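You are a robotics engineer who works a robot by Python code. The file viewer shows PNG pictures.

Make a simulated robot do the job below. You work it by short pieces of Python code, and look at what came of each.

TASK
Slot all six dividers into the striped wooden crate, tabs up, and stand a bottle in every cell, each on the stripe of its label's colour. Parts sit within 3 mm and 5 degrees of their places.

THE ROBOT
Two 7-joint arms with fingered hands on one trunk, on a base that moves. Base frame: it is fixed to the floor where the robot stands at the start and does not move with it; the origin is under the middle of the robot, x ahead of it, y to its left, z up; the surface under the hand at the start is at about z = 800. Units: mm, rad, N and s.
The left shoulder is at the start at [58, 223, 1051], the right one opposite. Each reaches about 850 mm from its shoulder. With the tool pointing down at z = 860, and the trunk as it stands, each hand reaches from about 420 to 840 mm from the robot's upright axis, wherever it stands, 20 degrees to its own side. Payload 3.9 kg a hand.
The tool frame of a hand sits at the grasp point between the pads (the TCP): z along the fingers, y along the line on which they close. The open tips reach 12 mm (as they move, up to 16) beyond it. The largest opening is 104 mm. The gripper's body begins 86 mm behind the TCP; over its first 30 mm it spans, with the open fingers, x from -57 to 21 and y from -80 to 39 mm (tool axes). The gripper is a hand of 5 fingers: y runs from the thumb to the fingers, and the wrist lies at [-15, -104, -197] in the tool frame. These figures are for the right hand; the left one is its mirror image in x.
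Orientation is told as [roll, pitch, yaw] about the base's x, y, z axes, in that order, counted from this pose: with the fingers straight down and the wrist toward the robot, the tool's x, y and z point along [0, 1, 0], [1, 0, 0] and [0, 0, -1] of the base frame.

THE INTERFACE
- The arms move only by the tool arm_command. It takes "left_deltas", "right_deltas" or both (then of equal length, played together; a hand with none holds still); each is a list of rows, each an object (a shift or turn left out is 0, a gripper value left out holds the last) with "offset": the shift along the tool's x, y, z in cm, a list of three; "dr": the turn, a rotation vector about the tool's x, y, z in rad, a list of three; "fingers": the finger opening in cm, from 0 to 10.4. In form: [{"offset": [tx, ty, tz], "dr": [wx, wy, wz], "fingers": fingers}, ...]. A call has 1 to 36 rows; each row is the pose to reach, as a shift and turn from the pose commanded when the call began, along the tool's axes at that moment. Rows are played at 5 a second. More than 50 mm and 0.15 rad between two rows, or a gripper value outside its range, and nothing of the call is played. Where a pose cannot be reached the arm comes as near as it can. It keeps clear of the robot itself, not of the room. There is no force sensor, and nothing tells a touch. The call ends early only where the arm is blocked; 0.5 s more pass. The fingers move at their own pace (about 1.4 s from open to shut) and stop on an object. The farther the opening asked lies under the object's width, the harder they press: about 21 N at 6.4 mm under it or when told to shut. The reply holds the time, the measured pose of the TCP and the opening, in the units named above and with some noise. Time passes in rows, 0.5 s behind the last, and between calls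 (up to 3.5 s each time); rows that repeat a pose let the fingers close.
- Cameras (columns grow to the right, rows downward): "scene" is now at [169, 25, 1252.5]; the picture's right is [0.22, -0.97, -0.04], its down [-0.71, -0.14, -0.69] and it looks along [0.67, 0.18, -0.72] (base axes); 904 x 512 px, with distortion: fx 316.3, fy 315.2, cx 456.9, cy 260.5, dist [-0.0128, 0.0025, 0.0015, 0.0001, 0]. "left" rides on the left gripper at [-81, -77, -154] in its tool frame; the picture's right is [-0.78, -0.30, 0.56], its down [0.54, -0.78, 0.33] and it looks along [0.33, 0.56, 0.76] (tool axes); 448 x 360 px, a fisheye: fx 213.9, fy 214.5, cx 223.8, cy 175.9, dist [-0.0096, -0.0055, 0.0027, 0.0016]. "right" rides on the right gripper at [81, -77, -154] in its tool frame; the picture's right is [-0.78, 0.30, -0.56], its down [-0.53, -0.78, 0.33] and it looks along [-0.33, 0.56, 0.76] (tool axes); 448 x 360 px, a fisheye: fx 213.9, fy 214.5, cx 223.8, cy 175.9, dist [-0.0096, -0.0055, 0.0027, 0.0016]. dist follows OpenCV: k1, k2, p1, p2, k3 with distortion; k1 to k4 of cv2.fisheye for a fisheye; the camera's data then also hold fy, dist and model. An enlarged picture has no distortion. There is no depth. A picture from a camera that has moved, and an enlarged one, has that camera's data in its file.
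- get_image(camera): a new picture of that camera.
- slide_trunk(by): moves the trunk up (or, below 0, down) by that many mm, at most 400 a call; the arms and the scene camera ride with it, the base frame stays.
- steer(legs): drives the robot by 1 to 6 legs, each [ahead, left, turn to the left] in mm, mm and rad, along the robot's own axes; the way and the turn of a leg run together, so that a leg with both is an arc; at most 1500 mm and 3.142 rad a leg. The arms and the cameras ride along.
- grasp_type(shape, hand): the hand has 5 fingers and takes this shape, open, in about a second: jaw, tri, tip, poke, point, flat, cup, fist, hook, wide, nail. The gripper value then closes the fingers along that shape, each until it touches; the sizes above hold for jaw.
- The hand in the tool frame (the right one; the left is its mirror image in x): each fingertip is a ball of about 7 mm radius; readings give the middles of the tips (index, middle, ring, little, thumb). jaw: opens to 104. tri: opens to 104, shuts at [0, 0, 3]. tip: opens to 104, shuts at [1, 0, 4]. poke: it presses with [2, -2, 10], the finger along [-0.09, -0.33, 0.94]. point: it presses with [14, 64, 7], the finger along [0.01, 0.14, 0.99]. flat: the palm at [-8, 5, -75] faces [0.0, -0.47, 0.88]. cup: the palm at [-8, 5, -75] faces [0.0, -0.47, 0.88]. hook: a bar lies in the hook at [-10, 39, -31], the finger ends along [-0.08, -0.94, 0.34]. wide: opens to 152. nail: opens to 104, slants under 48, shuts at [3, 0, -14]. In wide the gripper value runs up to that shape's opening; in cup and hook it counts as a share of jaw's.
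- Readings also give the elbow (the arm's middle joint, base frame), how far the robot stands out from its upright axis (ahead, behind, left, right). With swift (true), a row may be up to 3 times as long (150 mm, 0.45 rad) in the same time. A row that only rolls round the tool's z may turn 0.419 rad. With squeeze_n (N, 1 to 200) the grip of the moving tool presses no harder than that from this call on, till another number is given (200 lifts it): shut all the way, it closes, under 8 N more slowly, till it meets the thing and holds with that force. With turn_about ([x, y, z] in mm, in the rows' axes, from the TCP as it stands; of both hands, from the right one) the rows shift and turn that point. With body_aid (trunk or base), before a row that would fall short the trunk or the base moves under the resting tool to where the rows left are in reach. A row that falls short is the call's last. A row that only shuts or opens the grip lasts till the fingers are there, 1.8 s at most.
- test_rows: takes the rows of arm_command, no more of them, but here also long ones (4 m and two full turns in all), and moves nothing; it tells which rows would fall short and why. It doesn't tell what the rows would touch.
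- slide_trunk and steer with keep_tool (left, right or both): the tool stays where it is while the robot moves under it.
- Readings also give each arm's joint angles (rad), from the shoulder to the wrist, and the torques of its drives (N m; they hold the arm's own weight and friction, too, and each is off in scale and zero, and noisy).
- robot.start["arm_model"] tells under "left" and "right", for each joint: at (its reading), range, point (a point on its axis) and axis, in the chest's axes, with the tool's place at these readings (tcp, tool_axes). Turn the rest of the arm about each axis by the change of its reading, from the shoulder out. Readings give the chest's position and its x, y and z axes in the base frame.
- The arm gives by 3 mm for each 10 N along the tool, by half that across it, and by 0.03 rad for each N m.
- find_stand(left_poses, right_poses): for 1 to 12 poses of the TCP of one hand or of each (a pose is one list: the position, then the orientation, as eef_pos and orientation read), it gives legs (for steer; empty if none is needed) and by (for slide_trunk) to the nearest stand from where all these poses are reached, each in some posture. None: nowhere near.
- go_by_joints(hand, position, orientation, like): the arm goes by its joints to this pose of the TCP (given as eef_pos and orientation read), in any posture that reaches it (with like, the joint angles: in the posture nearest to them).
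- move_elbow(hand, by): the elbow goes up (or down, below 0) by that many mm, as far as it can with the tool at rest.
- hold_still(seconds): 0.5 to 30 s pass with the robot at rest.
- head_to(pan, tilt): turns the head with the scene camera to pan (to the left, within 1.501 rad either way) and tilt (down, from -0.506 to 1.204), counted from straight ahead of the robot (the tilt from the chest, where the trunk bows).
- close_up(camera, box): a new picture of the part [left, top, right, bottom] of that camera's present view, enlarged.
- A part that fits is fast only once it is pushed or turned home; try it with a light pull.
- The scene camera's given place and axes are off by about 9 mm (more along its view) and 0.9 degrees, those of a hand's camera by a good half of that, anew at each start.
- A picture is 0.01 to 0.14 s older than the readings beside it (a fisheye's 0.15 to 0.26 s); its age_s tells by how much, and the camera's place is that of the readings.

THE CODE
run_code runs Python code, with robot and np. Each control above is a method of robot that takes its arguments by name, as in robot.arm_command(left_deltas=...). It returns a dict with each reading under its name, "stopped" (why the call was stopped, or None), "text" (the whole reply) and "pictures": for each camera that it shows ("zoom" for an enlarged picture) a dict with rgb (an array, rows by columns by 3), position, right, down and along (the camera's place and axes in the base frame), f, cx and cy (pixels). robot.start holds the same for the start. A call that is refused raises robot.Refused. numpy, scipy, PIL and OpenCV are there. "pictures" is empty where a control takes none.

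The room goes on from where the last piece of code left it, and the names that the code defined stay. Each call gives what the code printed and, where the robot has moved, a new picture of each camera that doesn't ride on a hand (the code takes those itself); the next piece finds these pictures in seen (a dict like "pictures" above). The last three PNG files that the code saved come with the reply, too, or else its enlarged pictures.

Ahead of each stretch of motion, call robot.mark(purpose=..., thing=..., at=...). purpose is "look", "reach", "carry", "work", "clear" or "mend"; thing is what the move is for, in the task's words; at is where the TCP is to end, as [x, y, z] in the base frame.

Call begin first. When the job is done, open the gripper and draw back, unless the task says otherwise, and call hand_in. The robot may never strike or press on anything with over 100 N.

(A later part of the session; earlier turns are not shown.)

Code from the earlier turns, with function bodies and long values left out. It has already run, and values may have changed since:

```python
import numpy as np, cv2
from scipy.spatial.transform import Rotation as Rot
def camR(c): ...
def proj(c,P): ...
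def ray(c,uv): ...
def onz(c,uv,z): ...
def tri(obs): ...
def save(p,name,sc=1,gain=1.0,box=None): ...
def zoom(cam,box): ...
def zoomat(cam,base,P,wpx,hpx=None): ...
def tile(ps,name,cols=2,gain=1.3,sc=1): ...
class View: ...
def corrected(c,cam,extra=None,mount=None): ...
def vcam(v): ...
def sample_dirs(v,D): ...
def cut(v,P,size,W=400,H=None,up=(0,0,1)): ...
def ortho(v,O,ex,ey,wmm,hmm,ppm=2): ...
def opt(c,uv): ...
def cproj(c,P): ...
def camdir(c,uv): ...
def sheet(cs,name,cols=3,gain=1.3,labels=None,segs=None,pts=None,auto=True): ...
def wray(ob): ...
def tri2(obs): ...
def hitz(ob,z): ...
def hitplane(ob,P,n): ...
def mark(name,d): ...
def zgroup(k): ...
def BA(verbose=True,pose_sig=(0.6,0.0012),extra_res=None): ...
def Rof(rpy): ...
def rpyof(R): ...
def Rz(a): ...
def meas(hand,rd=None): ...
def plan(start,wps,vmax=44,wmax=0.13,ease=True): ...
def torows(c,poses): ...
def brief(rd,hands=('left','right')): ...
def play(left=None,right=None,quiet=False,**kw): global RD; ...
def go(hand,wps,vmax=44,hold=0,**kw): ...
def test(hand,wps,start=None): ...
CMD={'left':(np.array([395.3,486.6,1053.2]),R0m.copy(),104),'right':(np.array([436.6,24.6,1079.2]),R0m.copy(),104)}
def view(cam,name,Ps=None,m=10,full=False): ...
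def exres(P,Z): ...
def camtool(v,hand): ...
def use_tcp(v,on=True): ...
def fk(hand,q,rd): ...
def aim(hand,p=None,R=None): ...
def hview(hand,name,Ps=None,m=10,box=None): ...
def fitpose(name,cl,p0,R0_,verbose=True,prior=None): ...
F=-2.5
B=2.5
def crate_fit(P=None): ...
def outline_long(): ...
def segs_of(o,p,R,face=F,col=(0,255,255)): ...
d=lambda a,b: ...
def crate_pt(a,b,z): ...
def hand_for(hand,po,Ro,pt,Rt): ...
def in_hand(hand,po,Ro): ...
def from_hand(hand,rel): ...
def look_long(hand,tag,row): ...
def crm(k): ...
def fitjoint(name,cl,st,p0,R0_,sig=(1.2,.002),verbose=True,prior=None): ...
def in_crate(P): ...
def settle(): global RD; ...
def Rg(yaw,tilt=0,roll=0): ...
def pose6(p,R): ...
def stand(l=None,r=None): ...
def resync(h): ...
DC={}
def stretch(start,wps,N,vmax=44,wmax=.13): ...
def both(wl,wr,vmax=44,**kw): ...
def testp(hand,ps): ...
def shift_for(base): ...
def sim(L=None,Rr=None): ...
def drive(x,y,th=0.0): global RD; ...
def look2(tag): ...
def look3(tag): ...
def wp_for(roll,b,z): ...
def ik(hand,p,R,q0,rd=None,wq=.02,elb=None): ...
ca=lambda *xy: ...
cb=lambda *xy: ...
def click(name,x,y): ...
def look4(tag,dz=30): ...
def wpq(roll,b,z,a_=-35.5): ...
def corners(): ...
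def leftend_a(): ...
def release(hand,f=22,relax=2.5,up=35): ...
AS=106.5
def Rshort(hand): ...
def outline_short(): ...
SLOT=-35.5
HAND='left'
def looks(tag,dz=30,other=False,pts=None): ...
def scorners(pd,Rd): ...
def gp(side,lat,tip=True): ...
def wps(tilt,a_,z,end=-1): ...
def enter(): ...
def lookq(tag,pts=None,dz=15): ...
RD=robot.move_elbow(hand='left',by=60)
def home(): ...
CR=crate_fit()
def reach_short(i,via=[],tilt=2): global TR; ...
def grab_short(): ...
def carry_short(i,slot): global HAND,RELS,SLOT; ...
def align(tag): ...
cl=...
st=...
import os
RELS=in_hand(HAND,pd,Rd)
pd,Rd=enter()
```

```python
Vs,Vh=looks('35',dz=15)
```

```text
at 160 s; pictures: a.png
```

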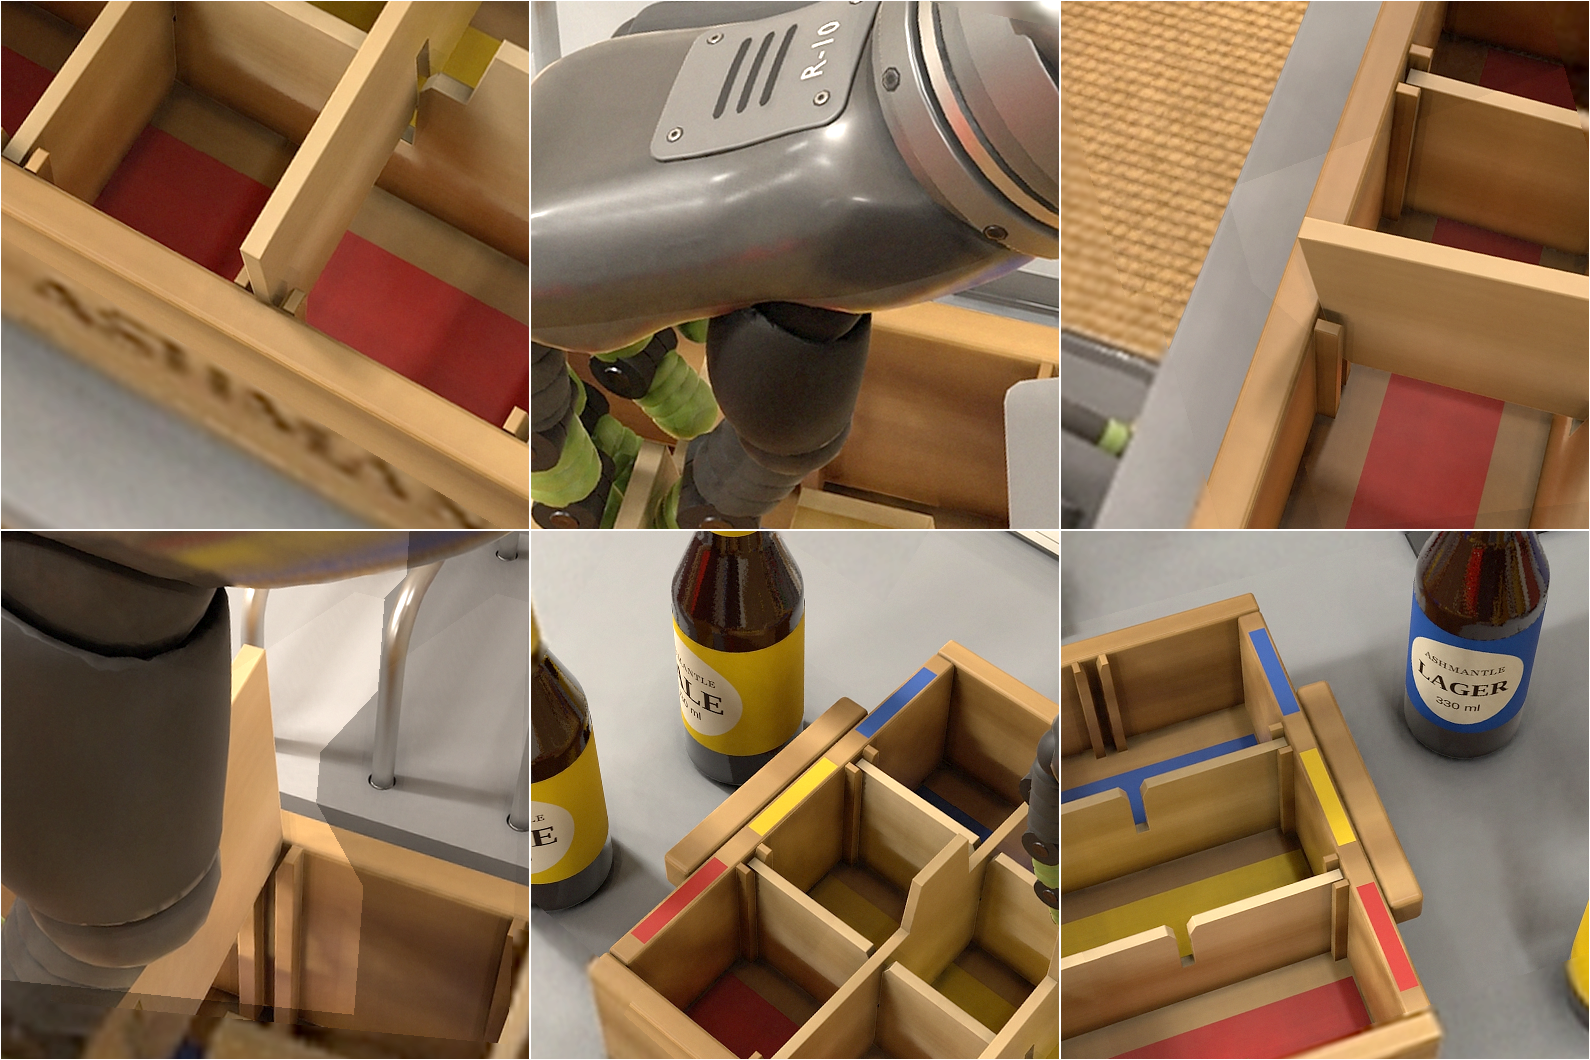

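```python
cl=[((F,AS,0),[(256,252),(1298,238)]),((B,AS,0),[(241,247),(1304,217)]),((F,38.5,-35),[(417,57)]),((F,32.5,-35),[(428,38)]),((F,-AS,0),[(264,647)]),((B,-AS,0),[(246,645)]),((F,-AS,-66),[(283,838)])]
st=[(gp(1,-5.1,False),[(290,845)]),(gp(1,-8.1,False),[(303,848)]),(gp(1,-5.1),[(280,866)]),(gp(1,-8.1),[(292,869)]),(gp(-1,-5.1),[(1342,326),(296,288)]),(gp(-1,-8.1),[(1339,339),(307,294)]),(gp(-1,-5.1,False),[(1318,318)]),
('Lb_bo',[(924,669)]),('Lb_bi',[(938,677)]),('Lb_fi',[(870,739)]),('Lb_fo',[(856,730)]),('Ly_bo',[(822,758)]),('Ly_bi',[(837,767)]),('Ly_fi',[(764,838)]),('Ly_fo',[(749,829)]),('Lr_bo',[(714,857)]),('Lr_bi',[(729,866)]),('Lr_fi',[(645,942)]),('Lr_fo',[(631,932)]),('Rb_bi',[(1249,631)]),('Rb_bo',[(1264,628)]),('Ry_fi',[(1337,844)]),('Ry_fo',[(1354,840)]),('Rr_fi',[(1400,991)]),('Rr_fo',[(1418,986)])]
pd,Rd=from_hand(HAND,RELS)
pd2,Rd2=fitjoint('a.png',cl,st,pd,Rd); print(scorners(pd2,Rd2))
print(in_hand(HAND,pd2,Rd2)[0],RELS[0], np.degrees(Rot.from_matrix(RELS[1].T@in_hand(HAND,pd2,Rd2)[1]).as_rotvec()))
```

```text
fit p [431.6 619.6 936.4] rpy [-8.53, 0.38, 92.86] sd [0.2 0.3 0.5] [0.39, 0.2, 0.13]
 res obj [1.3, 0.3, 0.3, 0.2, 0.1, 0.4, 0.8, 0.4, 0.3] static [0.6, 0.8, 1.0, 0.7, 0.1, 0.3, 0.4, 0.2, 0.4, 0.7, 0.5, 0.8, 0.5, 1.4, 0.5, 1.1, 0.8, 0.7, 0.4, 0.8, 0.6, 0.6, 0.4, 0.9, 0.5, 0.1, 0.3]
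 views [('S35', [1.2, 1.0, -0.5], [0.13, -0.11, 0.08]), ('R35', [-0.1, -1.9, 0.3], [-0.01, 0.01, 0.07])]
[array([107.6,  35.1,   2.2]), array([-103. ,   35.4,  -29.4]), array([97.8, 35.5, 67.5]), array([-112.8,   35.8,   35.9])]
[ 5.1 -0.3 15.5] [-1.5  0.1 18.7] [-8.3  0.6 -0.1]
at 160 s; pictures: none, as the robot has not moved
```

```python
RELS=in_hand(HAND,pd2,Rd2)
robot.mark(purpose='mend',thing='short divider',at=crate_pt(0,SLOT,955).round(1).tolist())
w=[dict(**wps(7.5,-104.2,-22),v=4),dict(**wps(5,-106.2,-13),v=5),dict(**wps(2.8,-107.1,-6),v=4)]
for x in w: print(x['p'],np.degrees(Rot.from_matrix(x['R']).as_euler('xyz')))
play(right=plan(CMD['right'],w,10,wmax=.03),quiet=True);settle();brief(RD,[HAND]);print(RD['right_fingertips'])
pd,Rd=from_hand(HAND,RELS);print(scorners(pd,Rd))
Vs,Vh=lookq('36',[pd+Rd@np.array(m) for m in [(F,-AS,0),(F,AS,0),(F,-AS,-66),(F,AS,-66)]],15)
```

```text
[440.5 616.3 956. ] [ 175.5   -1.7 -177.1]
[442.5 616.5 960.4] [ 175.5   -4.2 -177.1]
[445.  616.6 963.3] [ 175.5   -6.4 -177.1]
right pos [444.  617.9 964.8] rpy deg [6.02, -4.41, 92.65] grip 0.1 | err [-1.   1.3  1.5] [-0.07, -0.38, 0.19] elbow [405.1, 207.3, 1133.2]
t 161.9 stopped None base [68.1, 487.0, 0.006] chest [48.2, 490.8, 1211.0]
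[[5.9, 7.7, 3.7], [-11.4, 8.7, 4.1], [-27.3, 0.7, 1.5], [-43.4, 2.5, -12.1], [0.5, -5.9, 3.7]]
[array([108. ,  34.1,   5.1]), array([-104.7,   34.4,   -6.4]), array([104.5,  34.1,  71. ]), array([-108.2,   34.3,   59.5])]
at 162 s; pictures: scene, a.png
```

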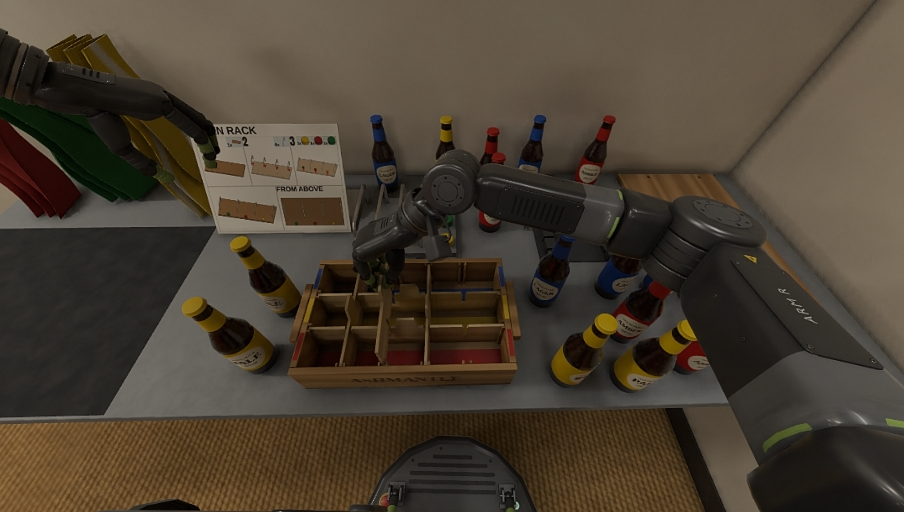

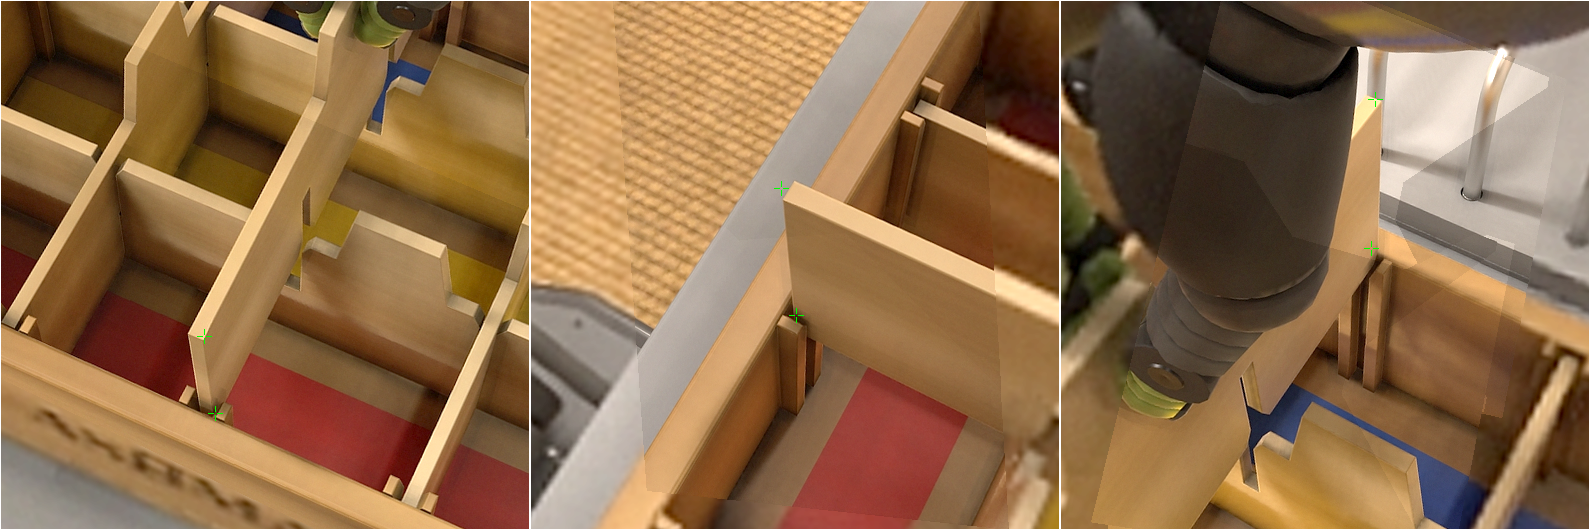

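```python
Vs,Vh=looks('37',dz=20)
```

```text
at 162 s; pictures: a.png
```

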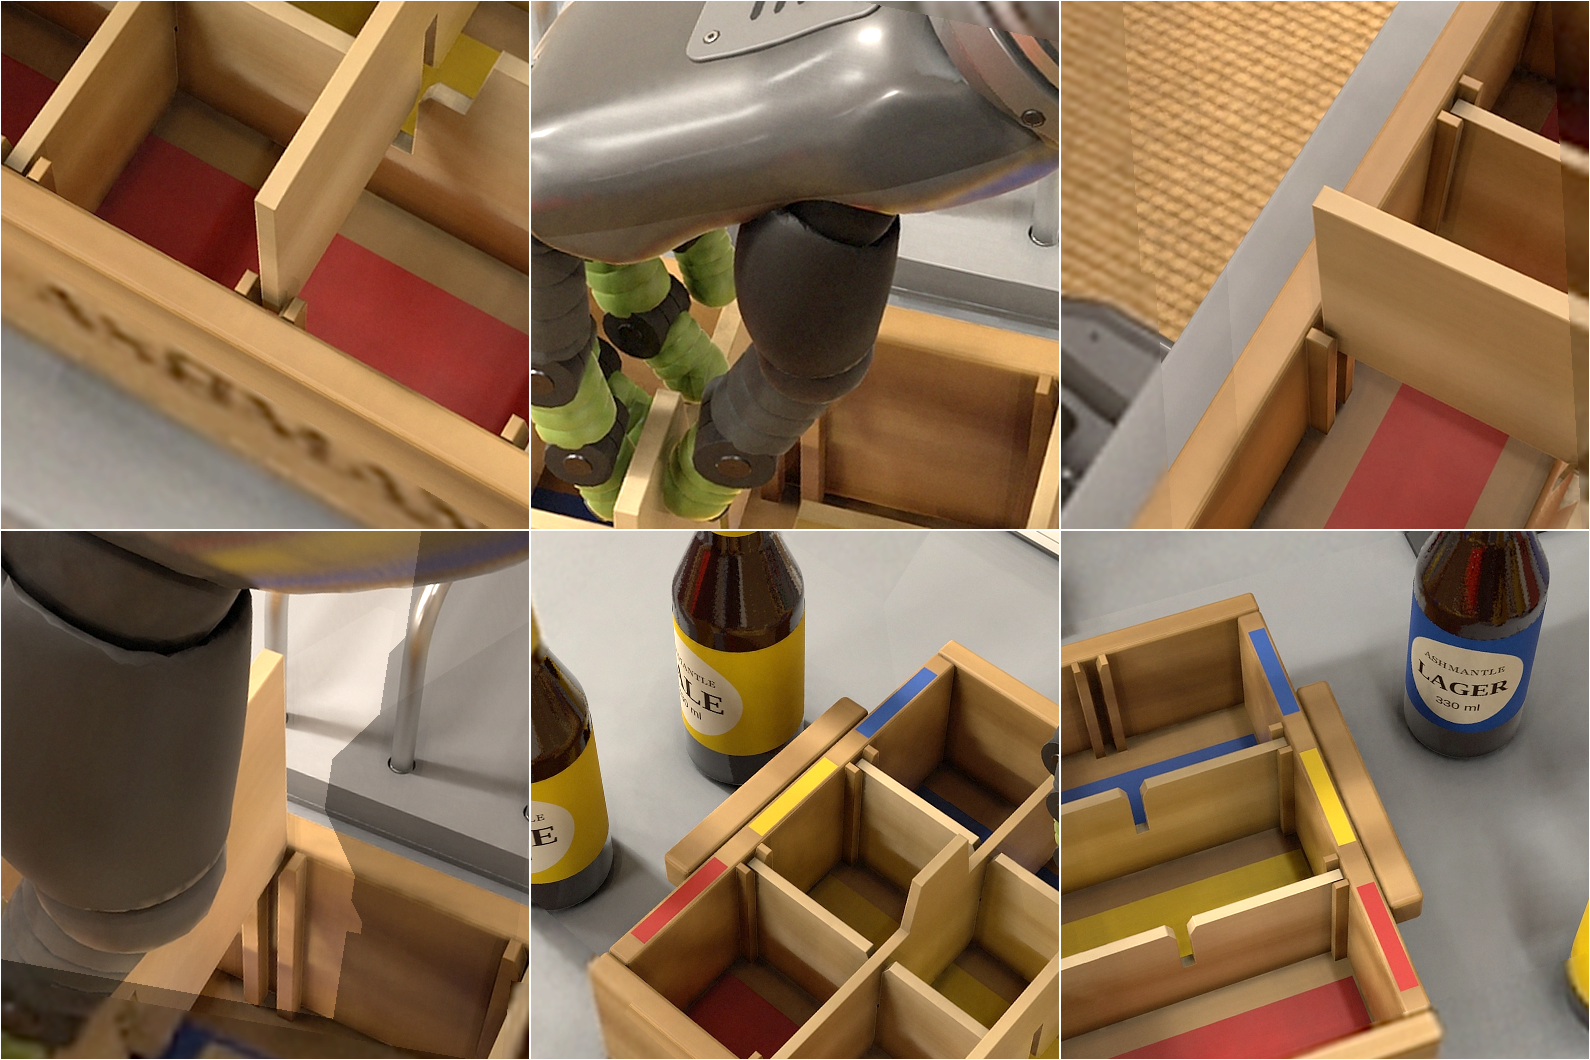

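```python
cl=[((F,AS,0),[(272,206),(1313,207)]),((B,AS,0),[(255,198),(1325,185)]),((F,AS,-66),[(277,309),(1324,329)]),((B,AS,-66),[(262,301)]),((F,38.5,-35),[(424,28)]),((F,32.5,-35),[(436,11)]),((F,-AS,0),[(282,654)]),((B,-AS,0),[(266,649)]),((F,-AS,-66),[(286,842)]),((F,15,30),[(679,393)]),((B,15,30),[(659,389)])]
st=[(gp(1,-5.1,False),[(296,853)]),(gp(1,-8.1,False),[(307,856)]),(gp(1,-5.1),[(281,870)]),(gp(1,-8.1),[(293,874)]),(gp(-1,-5.1),[(1337,340),(295,298)]),(gp(-1,-8.1),[(1330,351),(307,305)]),(gp(-1,-5.1,False),[(1315,328)]),(gp(-1,8.1),[(249,269)]),(gp(-1,5.1),[(259,275)]),
('Lb_bo',[(924,669)]),('Lb_bi',[(938,677)]),('Lb_fi',[(870,739)]),('Lb_fo',[(856,730)]),('Ly_bo',[(822,758)]),('Ly_bi',[(837,767)]),('Ly_fi',[(764,838)]),('Ly_fo',[(749,829)]),('Lr_bo',[(714,857)]),('Lr_bi',[(729,866)]),('Lr_fi',[(645,942)]),('Lr_fo',[(631,932)]),('Rb_bi',[(1249,631)]),('Rb_bo',[(1264,628)]),('Ry_fi',[(1337,844)]),('Ry_fo',[(1354,840)]),('Rr_fi',[(1400,991)]),('Rr_fo',[(1418,986)])]
pd,Rd=from_hand(HAND,RELS)
pd2,Rd2=fitjoint('a.png',cl,st,pd,Rd); print(scorners(pd2,Rd2))
print(in_hand(HAND,pd2,Rd2)[0],RELS[0], np.degrees(Rot.from_matrix(RELS[1].T@in_hand(HAND,pd2,Rd2)[1]).as_rotvec()))
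```

```text
fit p [437.6 618.4 949.9] rpy [-2.0, -1.37, 93.25] sd [0.3 0.2 0.5] [0.22, 0.24, 0.15]
 res obj [1.8, 0.7, 1.5, 0.4, 0.4, 0.8, 0.6, 0.5, 0.8, 1.2, 0.2, 0.9, 23.1, 23.0] static [0.6, 0.8, 0.7, 0.3, 0.2, 0.6, 0.1, 0.8, 0.4, 0.4, 0.2, 0.8, 0.5, 0.8, 0.4, 1.4, 0.6, 1.1, 0.9, 0.6, 0.4, 0.9, 0.6, 0.6, 0.4, 1.0, 0.6, 0.2, 0.3]
 views [('S37', [0.8, 0.8, -0.4], [0.11, -0.09, 0.07]), ('R37', [-0.7, -2.2, 0.9], [0.05, -0.04, 0.1])]
[array([107.2,  36.2,   3.1]), array([-105.7,   35.4,   -4.4]), array([104.9,  34.6,  69. ]), array([-108. ,   33.8,   61.6])]
[ 4.8 -0.3 15.5] [ 5.1 -0.3 15.5] [ 1.1 -1.4  0.3]
at 162 s; pictures: none, as the robot has not moved
```

```python
cl=cl[:-2]
pd2,Rd2=fitjoint('a.png',cl,st,pd,Rd,verbose=False); print(scorners(pd2,Rd2))
RELS=in_hand(HAND,pd2,Rd2)
robot.mark(purpose='carry',thing='short divider',at=crate_pt(0,SLOT,899).round(1).tolist())
go(HAND,[dict(**wps(2.2,-108.6,-6),v=2)],quiet=True);settle()
pd,Rd=from_hand(HAND,RELS);c_=scorners(pd,Rd);print(c_)
if c_[0][0]<106.3:
    a0=c_[1][0]
    go(HAND,[dict(**wps(1.8,a0-.3,-11),v=2.5),dict(**wps(.8,a0,-16),v=3)],quiet=True);settle();brief(RD,[HAND]);print(RD['right_fingertips'])
    pd,Rd=from_hand(HAND,RELS);print(scorners(pd,Rd))
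Vs,Vh=lookq('38',[pd+Rd@np.array(m) for m in [(F,-AS,0),(F,AS,0),(F,-AS,-66),(F,AS,-66)]],15)
```

```text
[array([107.6,  35.8,   3.2]), array([-105.1,   35.9,   -6.8]), array([104.5,  34.8,  69.1]), array([-108.3,   34.9,   59.1])]
[array([104.4,  37.1,   0.1]), array([-108.5,   37.3,   -7. ]), array([102.2,  37.1,  66. ]), array([-110.7,   37.2,   59. ])]
right pos [443.7 616.7 952. ] rpy deg [7.62, -3.67, 92.3] grip 0.1 | err [-0.3  0.9  0. ] [0.07, -0.36, -0.07] elbow [397.5, 212.4, 1127.7]
t 165.2 stopped None base [68.1, 487.0, 0.006] chest [48.8, 490.9, 1211.0]
[[5.5, 7.3, 4.4], [-11.4, 8.7, 4.1], [-27.3, 0.7, 1.5], [-43.4, 2.5, -12.1], [-1.5, -6.6, 2.2]]
[array([105.1,  33.2, -12.5]), array([-107.9,   34. ,  -16.5]), array([103.8,  33.1,  53.5]), array([-109.2,   33.9,   49.5])]
at 165 s; pictures: scene, a.png
```

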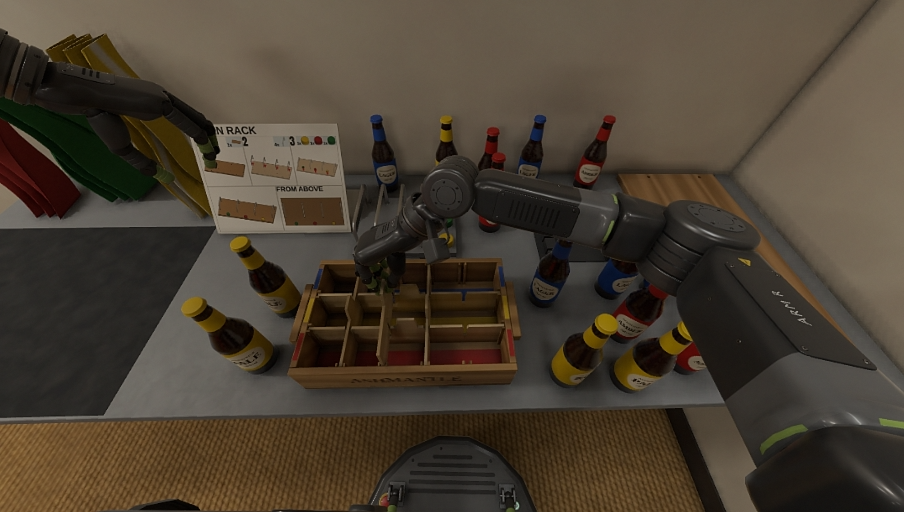

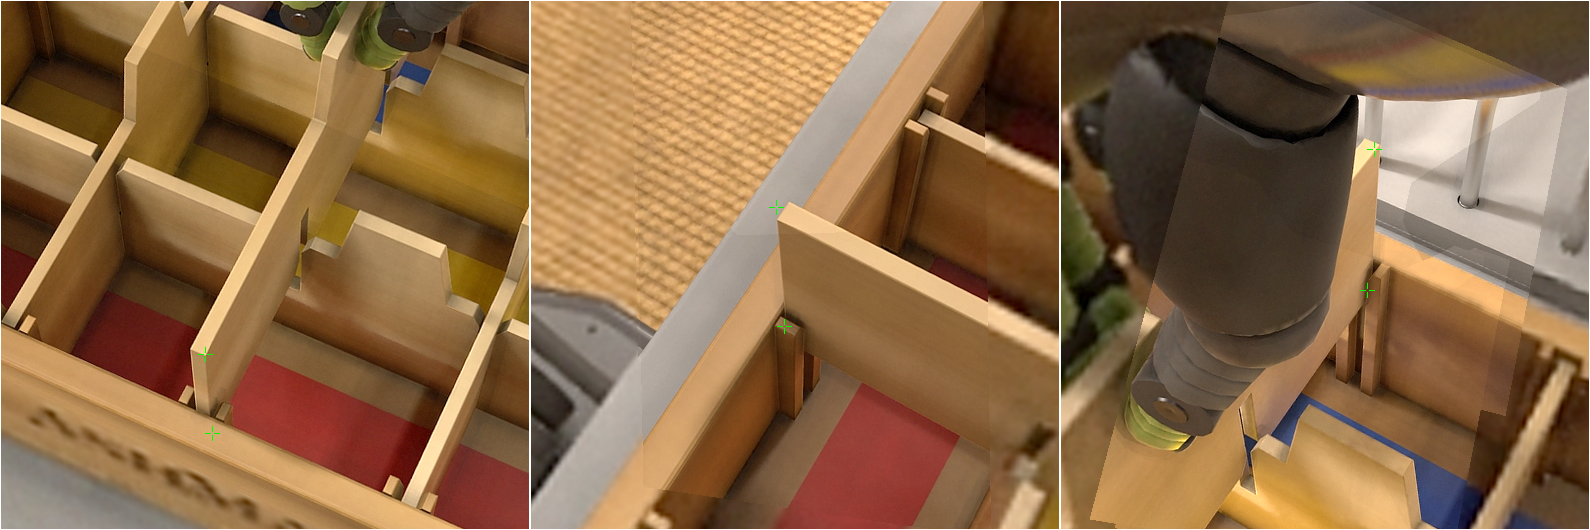

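```python
pd,Rd=from_hand(HAND,RELS);cc=in_crate(pd);dz=cc[2]+5
sh=Rz(CR[2])@np.array([-cc[0],SLOT-cc[1],0]);print(cc,sh)
w0=wps(0,-106.5,-71)
c=CMD[HAND][0]+sh*.6
go(HAND,[dict(p=(c+w0['p'])/2*[1,1,0]+[0,0,c[2]-12],R=w0['R'],v=6),dict(p=(c+w0['p'])/2*[1,1,0]+[0,0,c[2]-dz+8],v=9),dict(p=(c+w0['p'])/2*[1,1,0]+[0,0,c[2]-dz-2.5],v=4)],quiet=True);settle();brief(RD,[HAND]);print(RD[HAND+'_fingertips'])
pd,Rd=from_hand(HAND,RELS);print(scorners(pd,Rd))
Vs,Vh=lookq('39',[pd+Rd@np.array(m) for m in [(F,-AS,0),(F,AS,0)]],0)
```

```text
[-2.7 33.5 51.5] [2.6 2.1 0. ]
right pos [445.  618.8 895.6] rpy deg [8.82, -3.5, 92.53] grip 0.1 | err [-1.2  1.3  2.6] [0.0, -0.26, 0.01] elbow [390.7, 215.6, 1098.4]
t 168.0 stopped None base [68.1, 486.9, 0.006] chest [48.3, 490.4, 1210.5]
[[5.7, 6.8, 4.4], [-11.4, 8.7, 4.1], [-27.3, 0.7, 1.5], [-43.4, 2.5, -12.1], [-0.2, -7.3, 3.2]]
[array([104.8,  35.5, -71. ]), array([-108.2,   35.2,  -70.6]), array([104.9,  35.6,  -5. ]), array([-108.1,   35.3,   -4.6])]
at 168 s; pictures: scene, a.png
```

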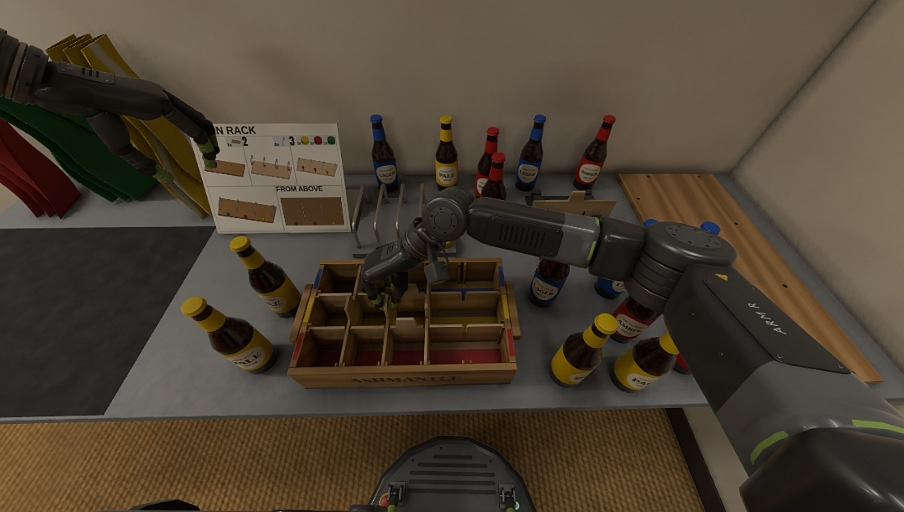

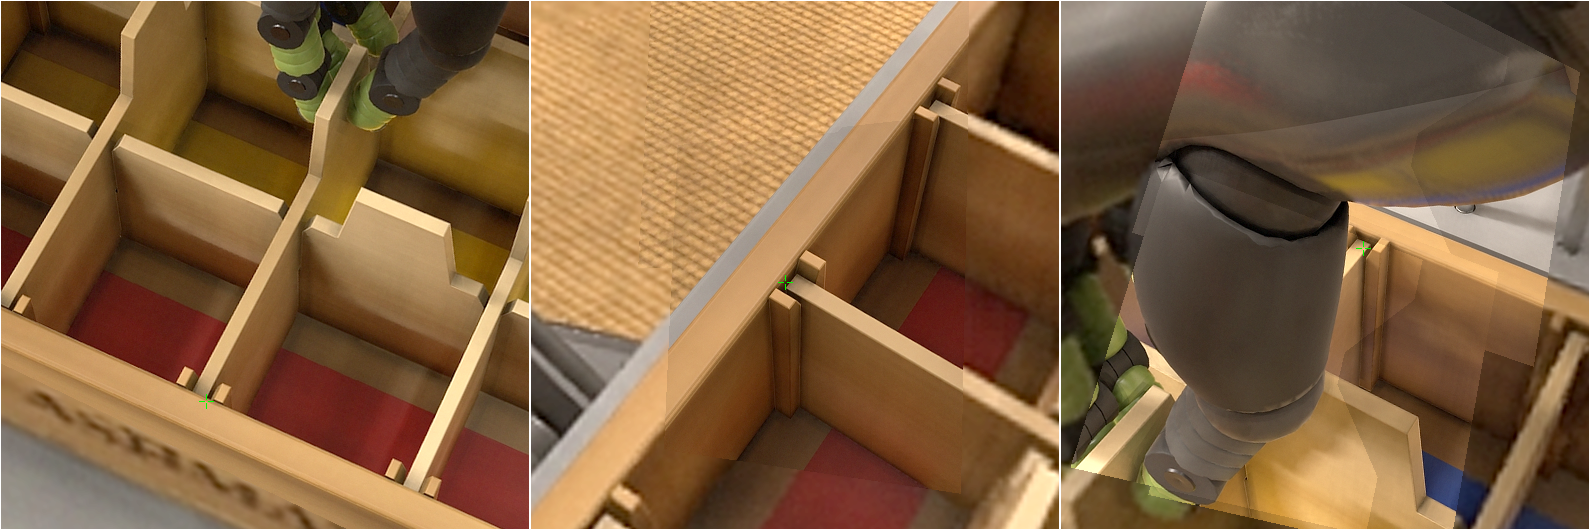

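```python
robot.mark(purpose='clear',thing='short divider',at=(CMD['right'][0]+[0,0,70]).round(1).tolist())
if release('right',20):
    c=CMD['right'][0]
    robot.mark(purpose='reach',thing='short divider',at=(DC['4'][0]+[0,0,19.5]).round(1).tolist())
    reach_short('4',[dict(p=c+[0,0,70],v=24,r=30),dict(p=[520,480,1090],R=Rg(55,3),r=80)])
    settle()
    d=DC['4'][0]
    Vs=view('scene','S40',[[d+[0,-120,-70],d+[0,120,60]]],8)
    Vh=hview('right','R40',[[d+[0,-40,-20],d+[0,40,40]]],14)
    Rk=Rz(DC['4'][1])
    sheet([cut(Vs,d+[0,0,20],200,530),cut(Vh,d+[0,0,20],130,530)],'a.png',pts=[d+Rk@np.array(m) for m in [(F,15,30),(F,-15,30),(F,AS,0),(F,-AS,0)]])
```

```text
open 18.1 [[6.1, 16.3, 3.7], [-11.7, 17.5, 4.4], [-26.6, 18.0, 0.4], [-43.5, 19.4, -12.2], [-0.5, -18.0, 3.0]]
right pos [768.7 203.6 926.5] rpy deg [-0.4, -2.29, 3.5] grip 12.3 | err [-0.5  2.7  2. ] [-0.38, -0.31, 0.24] elbow [366.2, 100.7, 1154.3]
t 174.5 stopped None base [68.1, 487.0, 0.006] chest [46.2, 489.8, 1211.4]
[1.382, 0.592, -1.464, 0.922, 1.194, -0.808, 0.384]
at 175 s; pictures: scene, a.png
```

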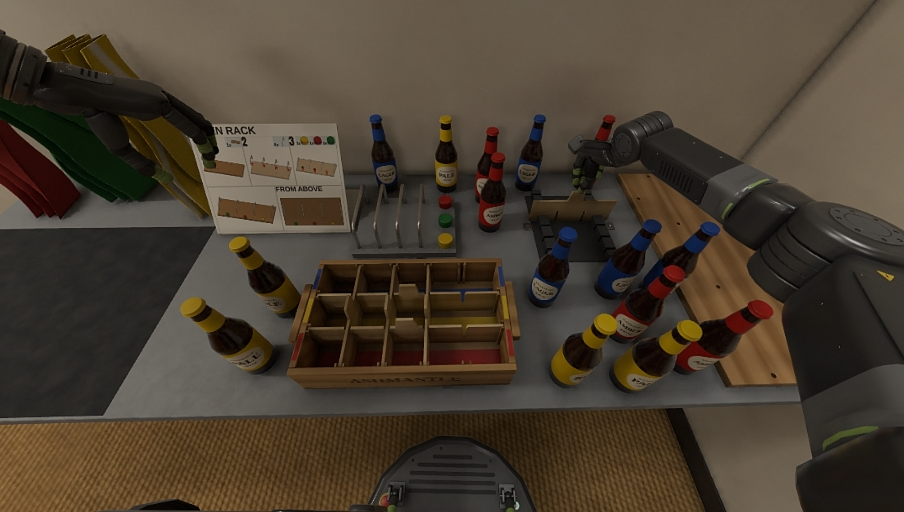

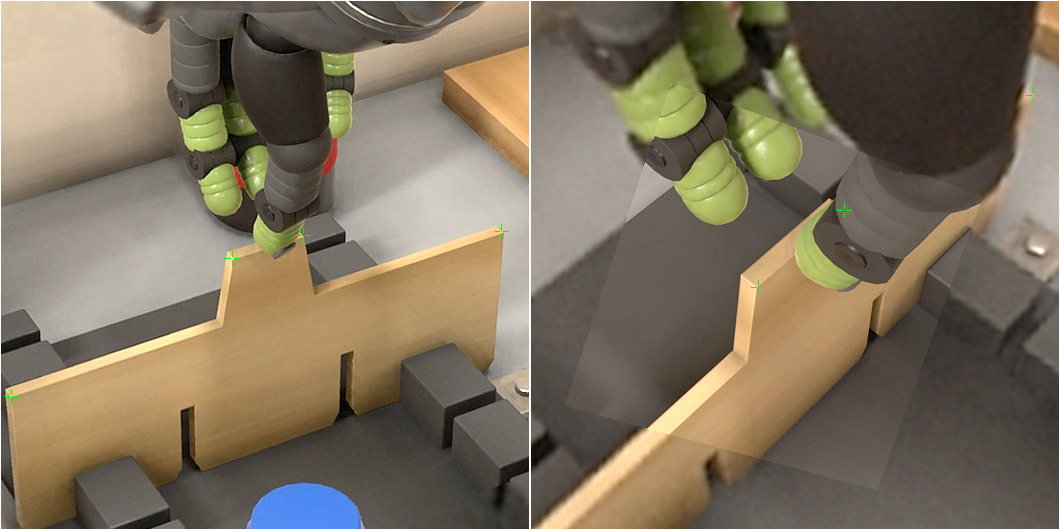

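```python
if grab_short():
    carry_short('4',-106.5)
    pd,Rd=from_hand(HAND,RELS);print(scorners(pd,Rd))
    Vs,Vh=looks('41')
```

```text
offset [-0.2 -1.   1. ] 12.3 [362.5, 107.2, 1139.2]
right pos [768.9 200.  894.3] rpy deg [-0.4, -2.23, 3.5] grip 1.4 | err [-1.1  1.5  2.7] [-0.39, -0.26, 0.24] elbow [362.5, 107.2, 1139.2]
t 177.6 stopped None base [68.1, 487.0, 0.006] chest [46.2, 489.8, 1211.4]
[[5.6, 6.6, 4.3], [-11.1, 8.5, 4.2], [-27.1, 1.9, 0.9], [-41.8, 4.1, -12.2], [-0.1, -8.5, 3.1]]
right 27 every row is in reach
right pos [443.2 479.2 991.6] rpy deg [-0.34, -2.29, 93.28] grip 1.4 | err [-2.2  1.6 -0.4] [0.05, 0.06, 0.03] elbow [352.1, 83.6, 1150.5]
t 184.0 stopped None base [68.1, 487.0, 0.006] chest [46.3, 490.2, 1214.0]
[[6.8, 6.3, 3.9], [-9.6, 7.3, 2.8], [-27.1, 1.9, 0.9], [-41.8, 4.1, -12.2], [1.0, -8.6, 3.1]] [1.339, 0.646, -1.36, 1.939, 1.66, -1.054, -0.414]
[array([ 104.3, -104.7,   21.5]), array([-108.7, -104.8,   21.7]), array([ 104.4, -104.7,   87.5]), array([-108.6, -104.9,   87.7])]
at 184 s; pictures: scene, a.png
```

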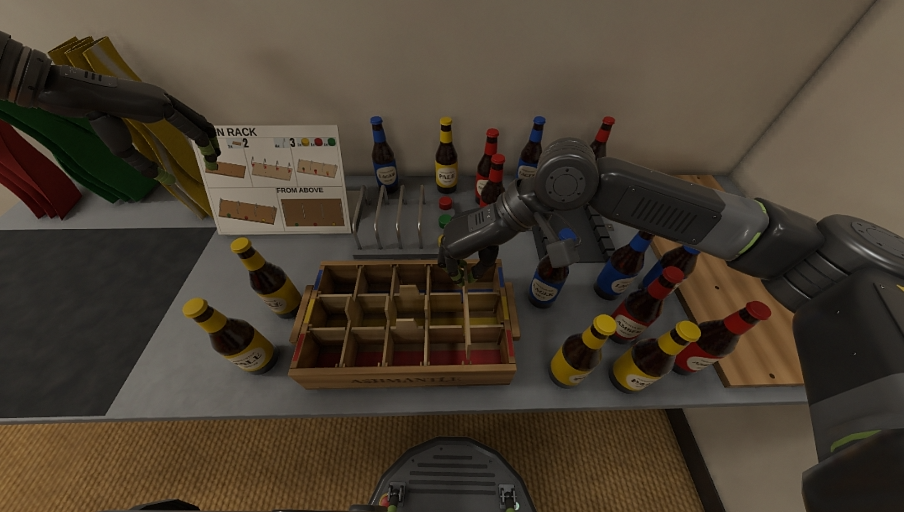

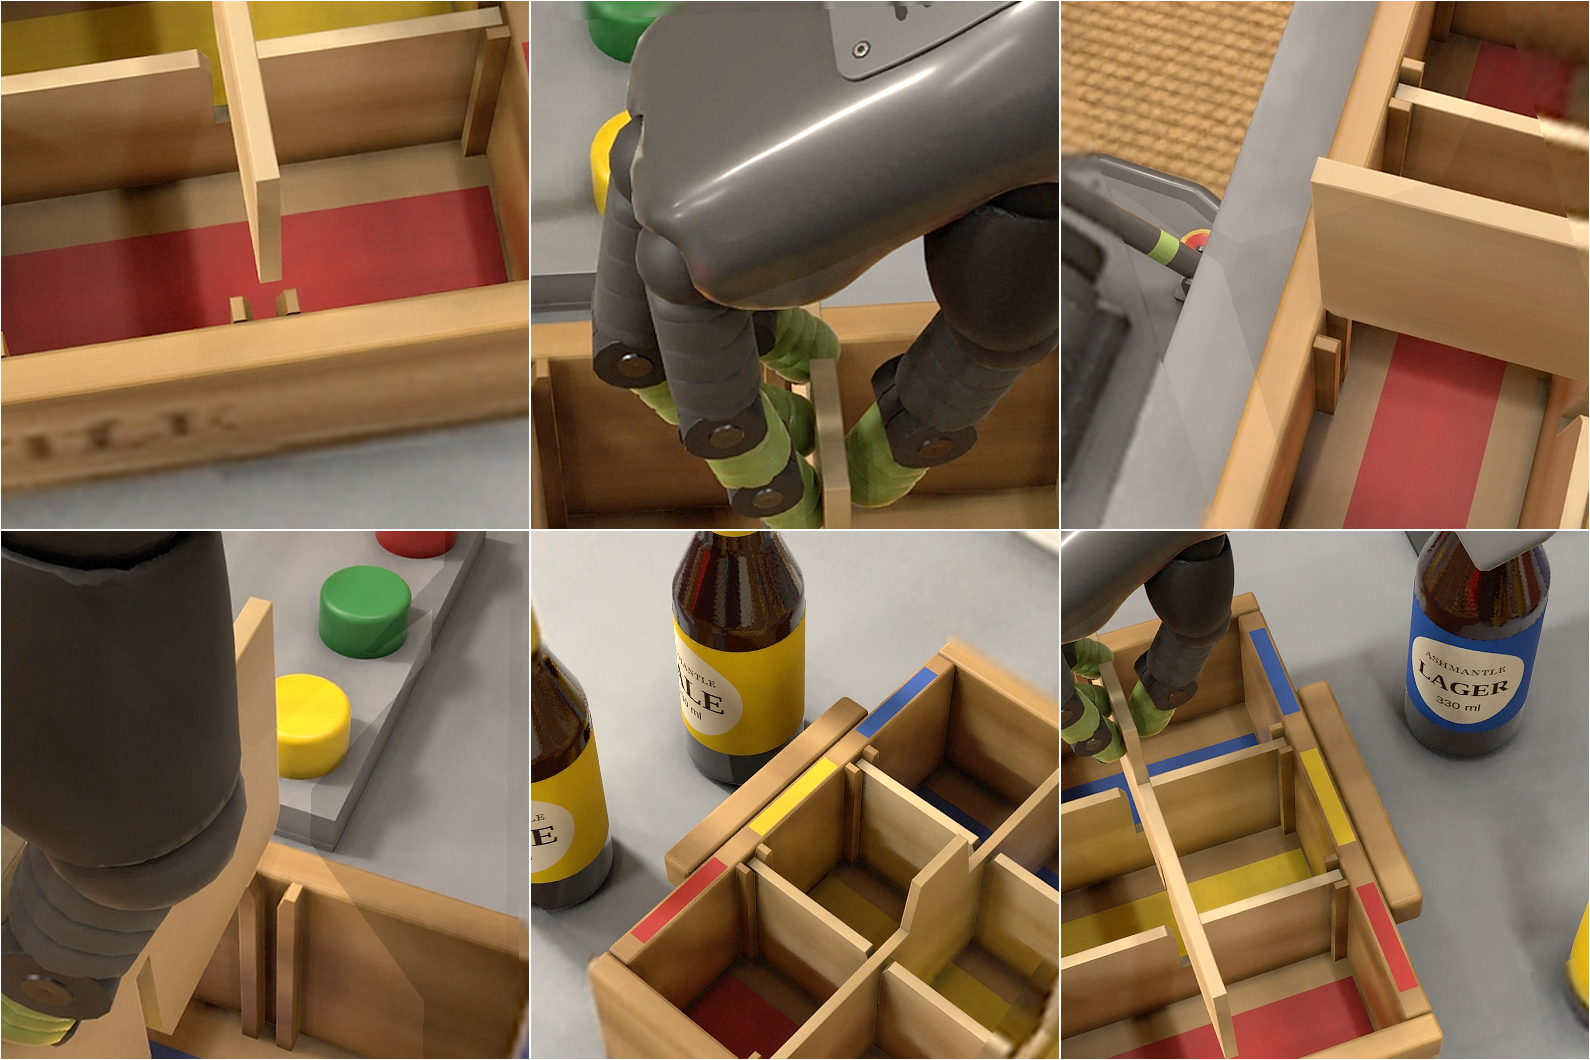

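```python
cl=[((F,AS,0),[(277,178),(1312,180)]),((B,AS,0),[(257,181),(1319,157)]),((F,AS,-66),[(281,280),(1323,305)]),((B,AS,-66),[(262,282)]),((F,AS-3,-70),[(1333,321)]),((F,-AS,0),[(271,601)]),((B,-AS,0),[(252,597)]),((F,-AS,-66),[(278,819)]),((F,-32.5,-35),[(136,980)]),((F,-38.5,-35),[(149,956)]),((F,15,30),[(846,446)]),((B,15,30),[(821,447)]),((F,-15,30),[(836,360)]),((B,-15,30),[(811,361)])]
st=[(gp(-1,8.1),[(230,298)]),(gp(-1,5.1),[(242,296)]),(gp(-1,-5.1),[(284,290),(1342,343)]),(gp(-1,-8.1),[(296,289),(1338,356)]),(gp(-1,-5.1,False),[(1317,334)]),(gp(1,-5.1,False),[(291,884)]),(gp(1,-8.1,False),[(302,887)]),(gp(1,-5.1),[(284,902)]),(gp(1,-8.1),[(295,906)]),
('Lb_bo',[(924,668)]),('Lb_bi',[(938,676)]),('Lb_fi',[(870,738)]),('Lb_fo',[(856,730)]),('Ly_bo',[(822,758)]),('Ly_bi',[(837,767)]),('Ly_fi',[(764,838)]),('Ly_fo',[(749,829)]),('Lr_bo',[(714,857)]),('Lr_bi',[(729,866)]),('Lr_fi',[(645,942)]),('Lr_fo',[(631,932)]),('Rb_bi',[(1249,631)]),('Rb_bo',[(1264,628)]),('Ry_fi',[(1337,844)]),('Ry_fo',[(1354,840)]),('Rr_fi',[(1400,991)]),('Rr_fo',[(1418,986)])]
pd,Rd=from_hand(HAND,RELS)
pd2,Rd2=fitjoint('a.png',cl,st,pd,Rd); print(scorners(pd2,Rd2))
print(in_hand(HAND,pd2,Rd2)[0],RELS[0], np.degrees(Rot.from_matrix(RELS[1].T@in_hand(HAND,pd2,Rd2)[1]).as_rotvec()))
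```

```text
fit p [443.5 478.8 975.9] rpy [-2.05, 1.36, 93.41] sd [0.2 0.2 0.4] [0.17, 0.15, 0.09]
 res obj [0.5, 0.1, 0.5, 0.2, 0.5, 0.4, 0.2, 1.4, 0.6, 0.5, 2.1, 0.2, 0.1, 7.6, 7.8, 0.8, 0.6] static [0.2, 0.1, 0.1, 0.3, 0.3, 0.5, 0.9, 0.3, 0.3, 0.3, 0.5, 0.6, 0.2, 0.9, 0.4, 1.4, 0.5, 1.2, 0.9, 0.5, 0.4, 0.9, 0.6, 0.3, 0.5, 1.0, 0.6, 0.4, 0.3]
 views [('S41', [0.3, 0.5, -0.4], [0.09, -0.03, 0.06]), ('R41', [0.2, -3.0, -0.5], [-0.04, 0.11, 0.01])]
[array([ 105.8, -106.2,   29.1]), array([-107.1, -107.9,   21.5]), array([ 103.4, -104.7,   95. ]), array([-109.4, -106.4,   87.4])]
[-0.1 -1.  15.7] [-1.  -0.4 19.3] [-2.1  1.4  0.4]
at 184 s; pictures: none, as the robot has not moved
```

```python
cl=[c for c in cl if not (c[0][1]==15)]
pd2,Rd2=fitjoint('a.png',cl,st,pd,Rd); print(scorners(pd2,Rd2))
RELS=in_hand(HAND,pd2,Rd2)
play(right=plan(CMD[HAND],[dict(**wps(2.8,-105.8,7),v=6)],wmax=.03),quiet=True);settle();brief(RD,[HAND]);print(RD[HAND+'_fingertips'])
pd,Rd=from_hand(HAND,RELS);print(scorners(pd,Rd))
Vs,Vh=lookq('42',[pd+Rd@np.array(m) for m in [(F,-AS,0),(F,AS,0),(F,-AS,-66),(F,AS,-66)]],25)
```

```text
fit p [443.4 478.8 975.5] rpy [-2.2, 1.28, 93.38] sd [0.2 0.2 0.4] [0.18, 0.14, 0.09]
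 res obj [0.5, 0.2, 0.4, 0.1, 0.4, 0.4, 0.2, 1.4, 0.6, 0.5, 2.2, 0.2, 0.2, 0.4, 0.2] static [0.2, 0.1, 0.1, 0.4, 0.3, 0.6, 0.7, 0.3, 0.3, 0.4, 0.5, 0.6, 0.2, 0.9, 0.4, 1.4, 0.6, 1.2, 0.9, 0.6, 0.4, 0.9, 0.6, 0.4, 0.4, 1.0, 0.5, 0.4, 0.3]
 views [('S41', [-0.2, 0.3, -0.6], [0.07, 0.01, 0.04]), ('R41', [-0.1, -2.7, -0.4], [-0.01, 0.17, -0.01])]
[array([ 105.9, -106.2,   29. ]), array([-106.9, -107.8,   20.8]), array([ 103.4, -104.8,   94.9]), array([-109.5, -106.4,   86.7])]
right pos [444.4 478.6 978.9] rpy deg [-1.15, -3.27, 92.76] grip 1.4 | err [-1.3  2.2 -0.4] [-0.25, -0.16, -0.14] elbow [350.9, 79.3, 1144.3]
t 185.6 stopped None base [68.1, 487.0, 0.006] chest [46.3, 490.2, 1214.0]
[[6.8, 6.3, 3.9], [-9.6, 7.3, 2.8], [-27.1, 1.9, 0.9], [-41.8, 4.1, -12.2], [1.0, -8.6, 3.1]]
[array([ 108.2, -106.6,   17.8]), array([-104.6, -106. ,    6.6]), array([ 104.7, -106.3,   83.7]), array([-108. , -105.7,   72.6])]
at 186 s; pictures: scene, a.png
```

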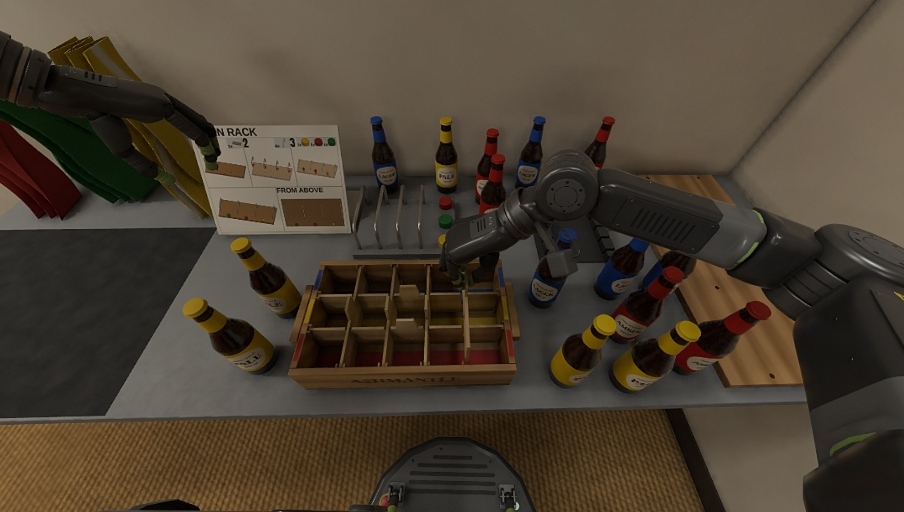

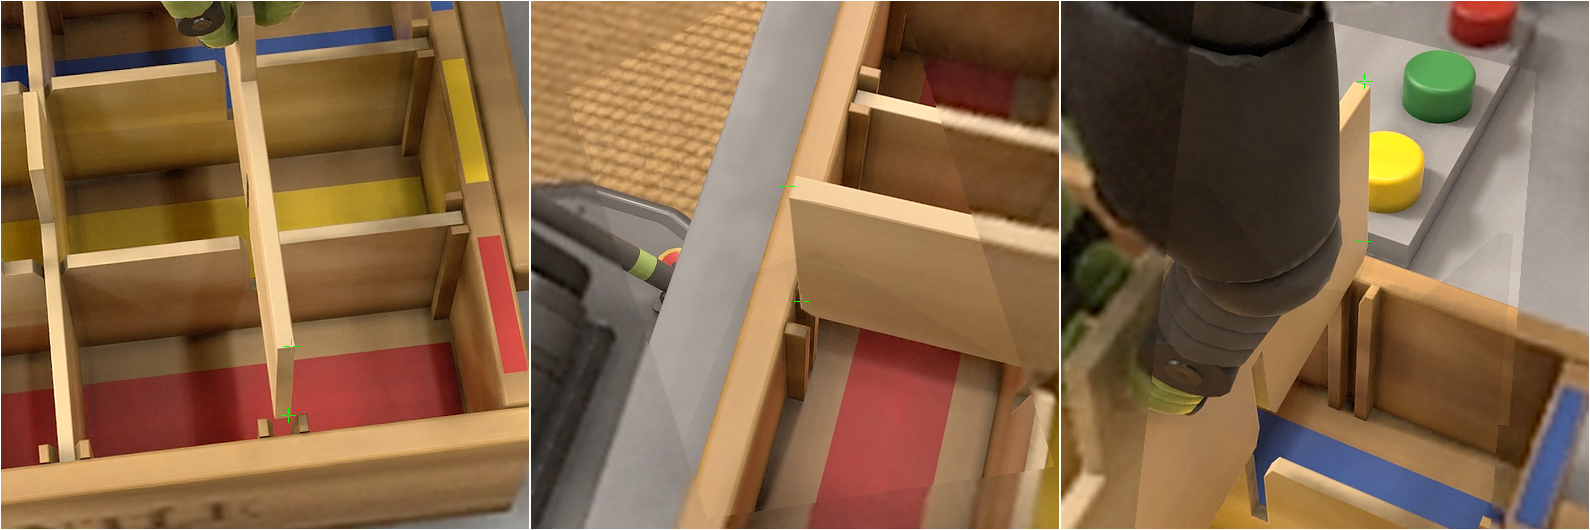

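```python
go(HAND,[dict(**wps(2.8,-105.5,1),v=4),dict(**wps(2.8,-106,-4),v=3),dict(**wps(2.8,-108.3,-7),v=2.5)],quiet=True);settle()
pd,Rd=from_hand(HAND,RELS);c_=scorners(pd,Rd);print(c_)
if c_[0][0]<106.2 and abs(c_[0][1]-SLOT)<2.4:
    a0=c_[1][0]
    def wq(t,a,z):
        w=wps(t,a,z); 
        # only half of the sideways correction: the arm overshoots small ones
        e=Rz(CR[2])[:,1]; w['p']=w['p']-e*(e@(w['p']-CMD[HAND][0]))*.5; return w
    go(HAND,[dict(**wq(2,a0-.2,-12),v=2.5),dict(**wq(.8,a0+.3,-17),v=3)],quiet=True);settle();brief(RD,[HAND]);print(RD['right_fingertips'])
    pd,Rd=from_hand(HAND,RELS);print(scorners(pd,Rd))
Vs,Vh=lookq('43',[pd+Rd@np.array(m) for m in [(F,-AS,0),(F,AS,0),(F,-AS,-66),(F,AS,-66)]],15)
```

```text
[array([ 103.7, -105.6,    5.3]), array([-109. , -105.3,   -5.2]), array([ 100.5, -105.8,   71.2]), array([-112.3, -105.6,   60.7])]
right pos [445.4 478.4 949.2] rpy deg [1.03, -3.5, 92.93] grip 0.3 | err [-0.2  3.  -0.6] [-0.12, -0.22, -0.06] elbow [342.5, 82.9, 1126.7]
t 189.8 stopped None base [68.1, 487.0, 0.006] chest [48.1, 490.8, 1211.8]
[[6.9, 5.8, 4.8], [-11.7, 6.4, 3.5], [-27.1, 1.9, 0.9], [-41.8, 4.1, -12.2], [1.1, -8.7, 2.6]]
[array([ 106.2, -106. ,  -16. ]), array([-106.8, -106.5,  -19.1]), array([ 105.2, -105.9,   50. ]), array([-107.8, -106.4,   46.9])]
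at 190 s; pictures: scene, a.png
```

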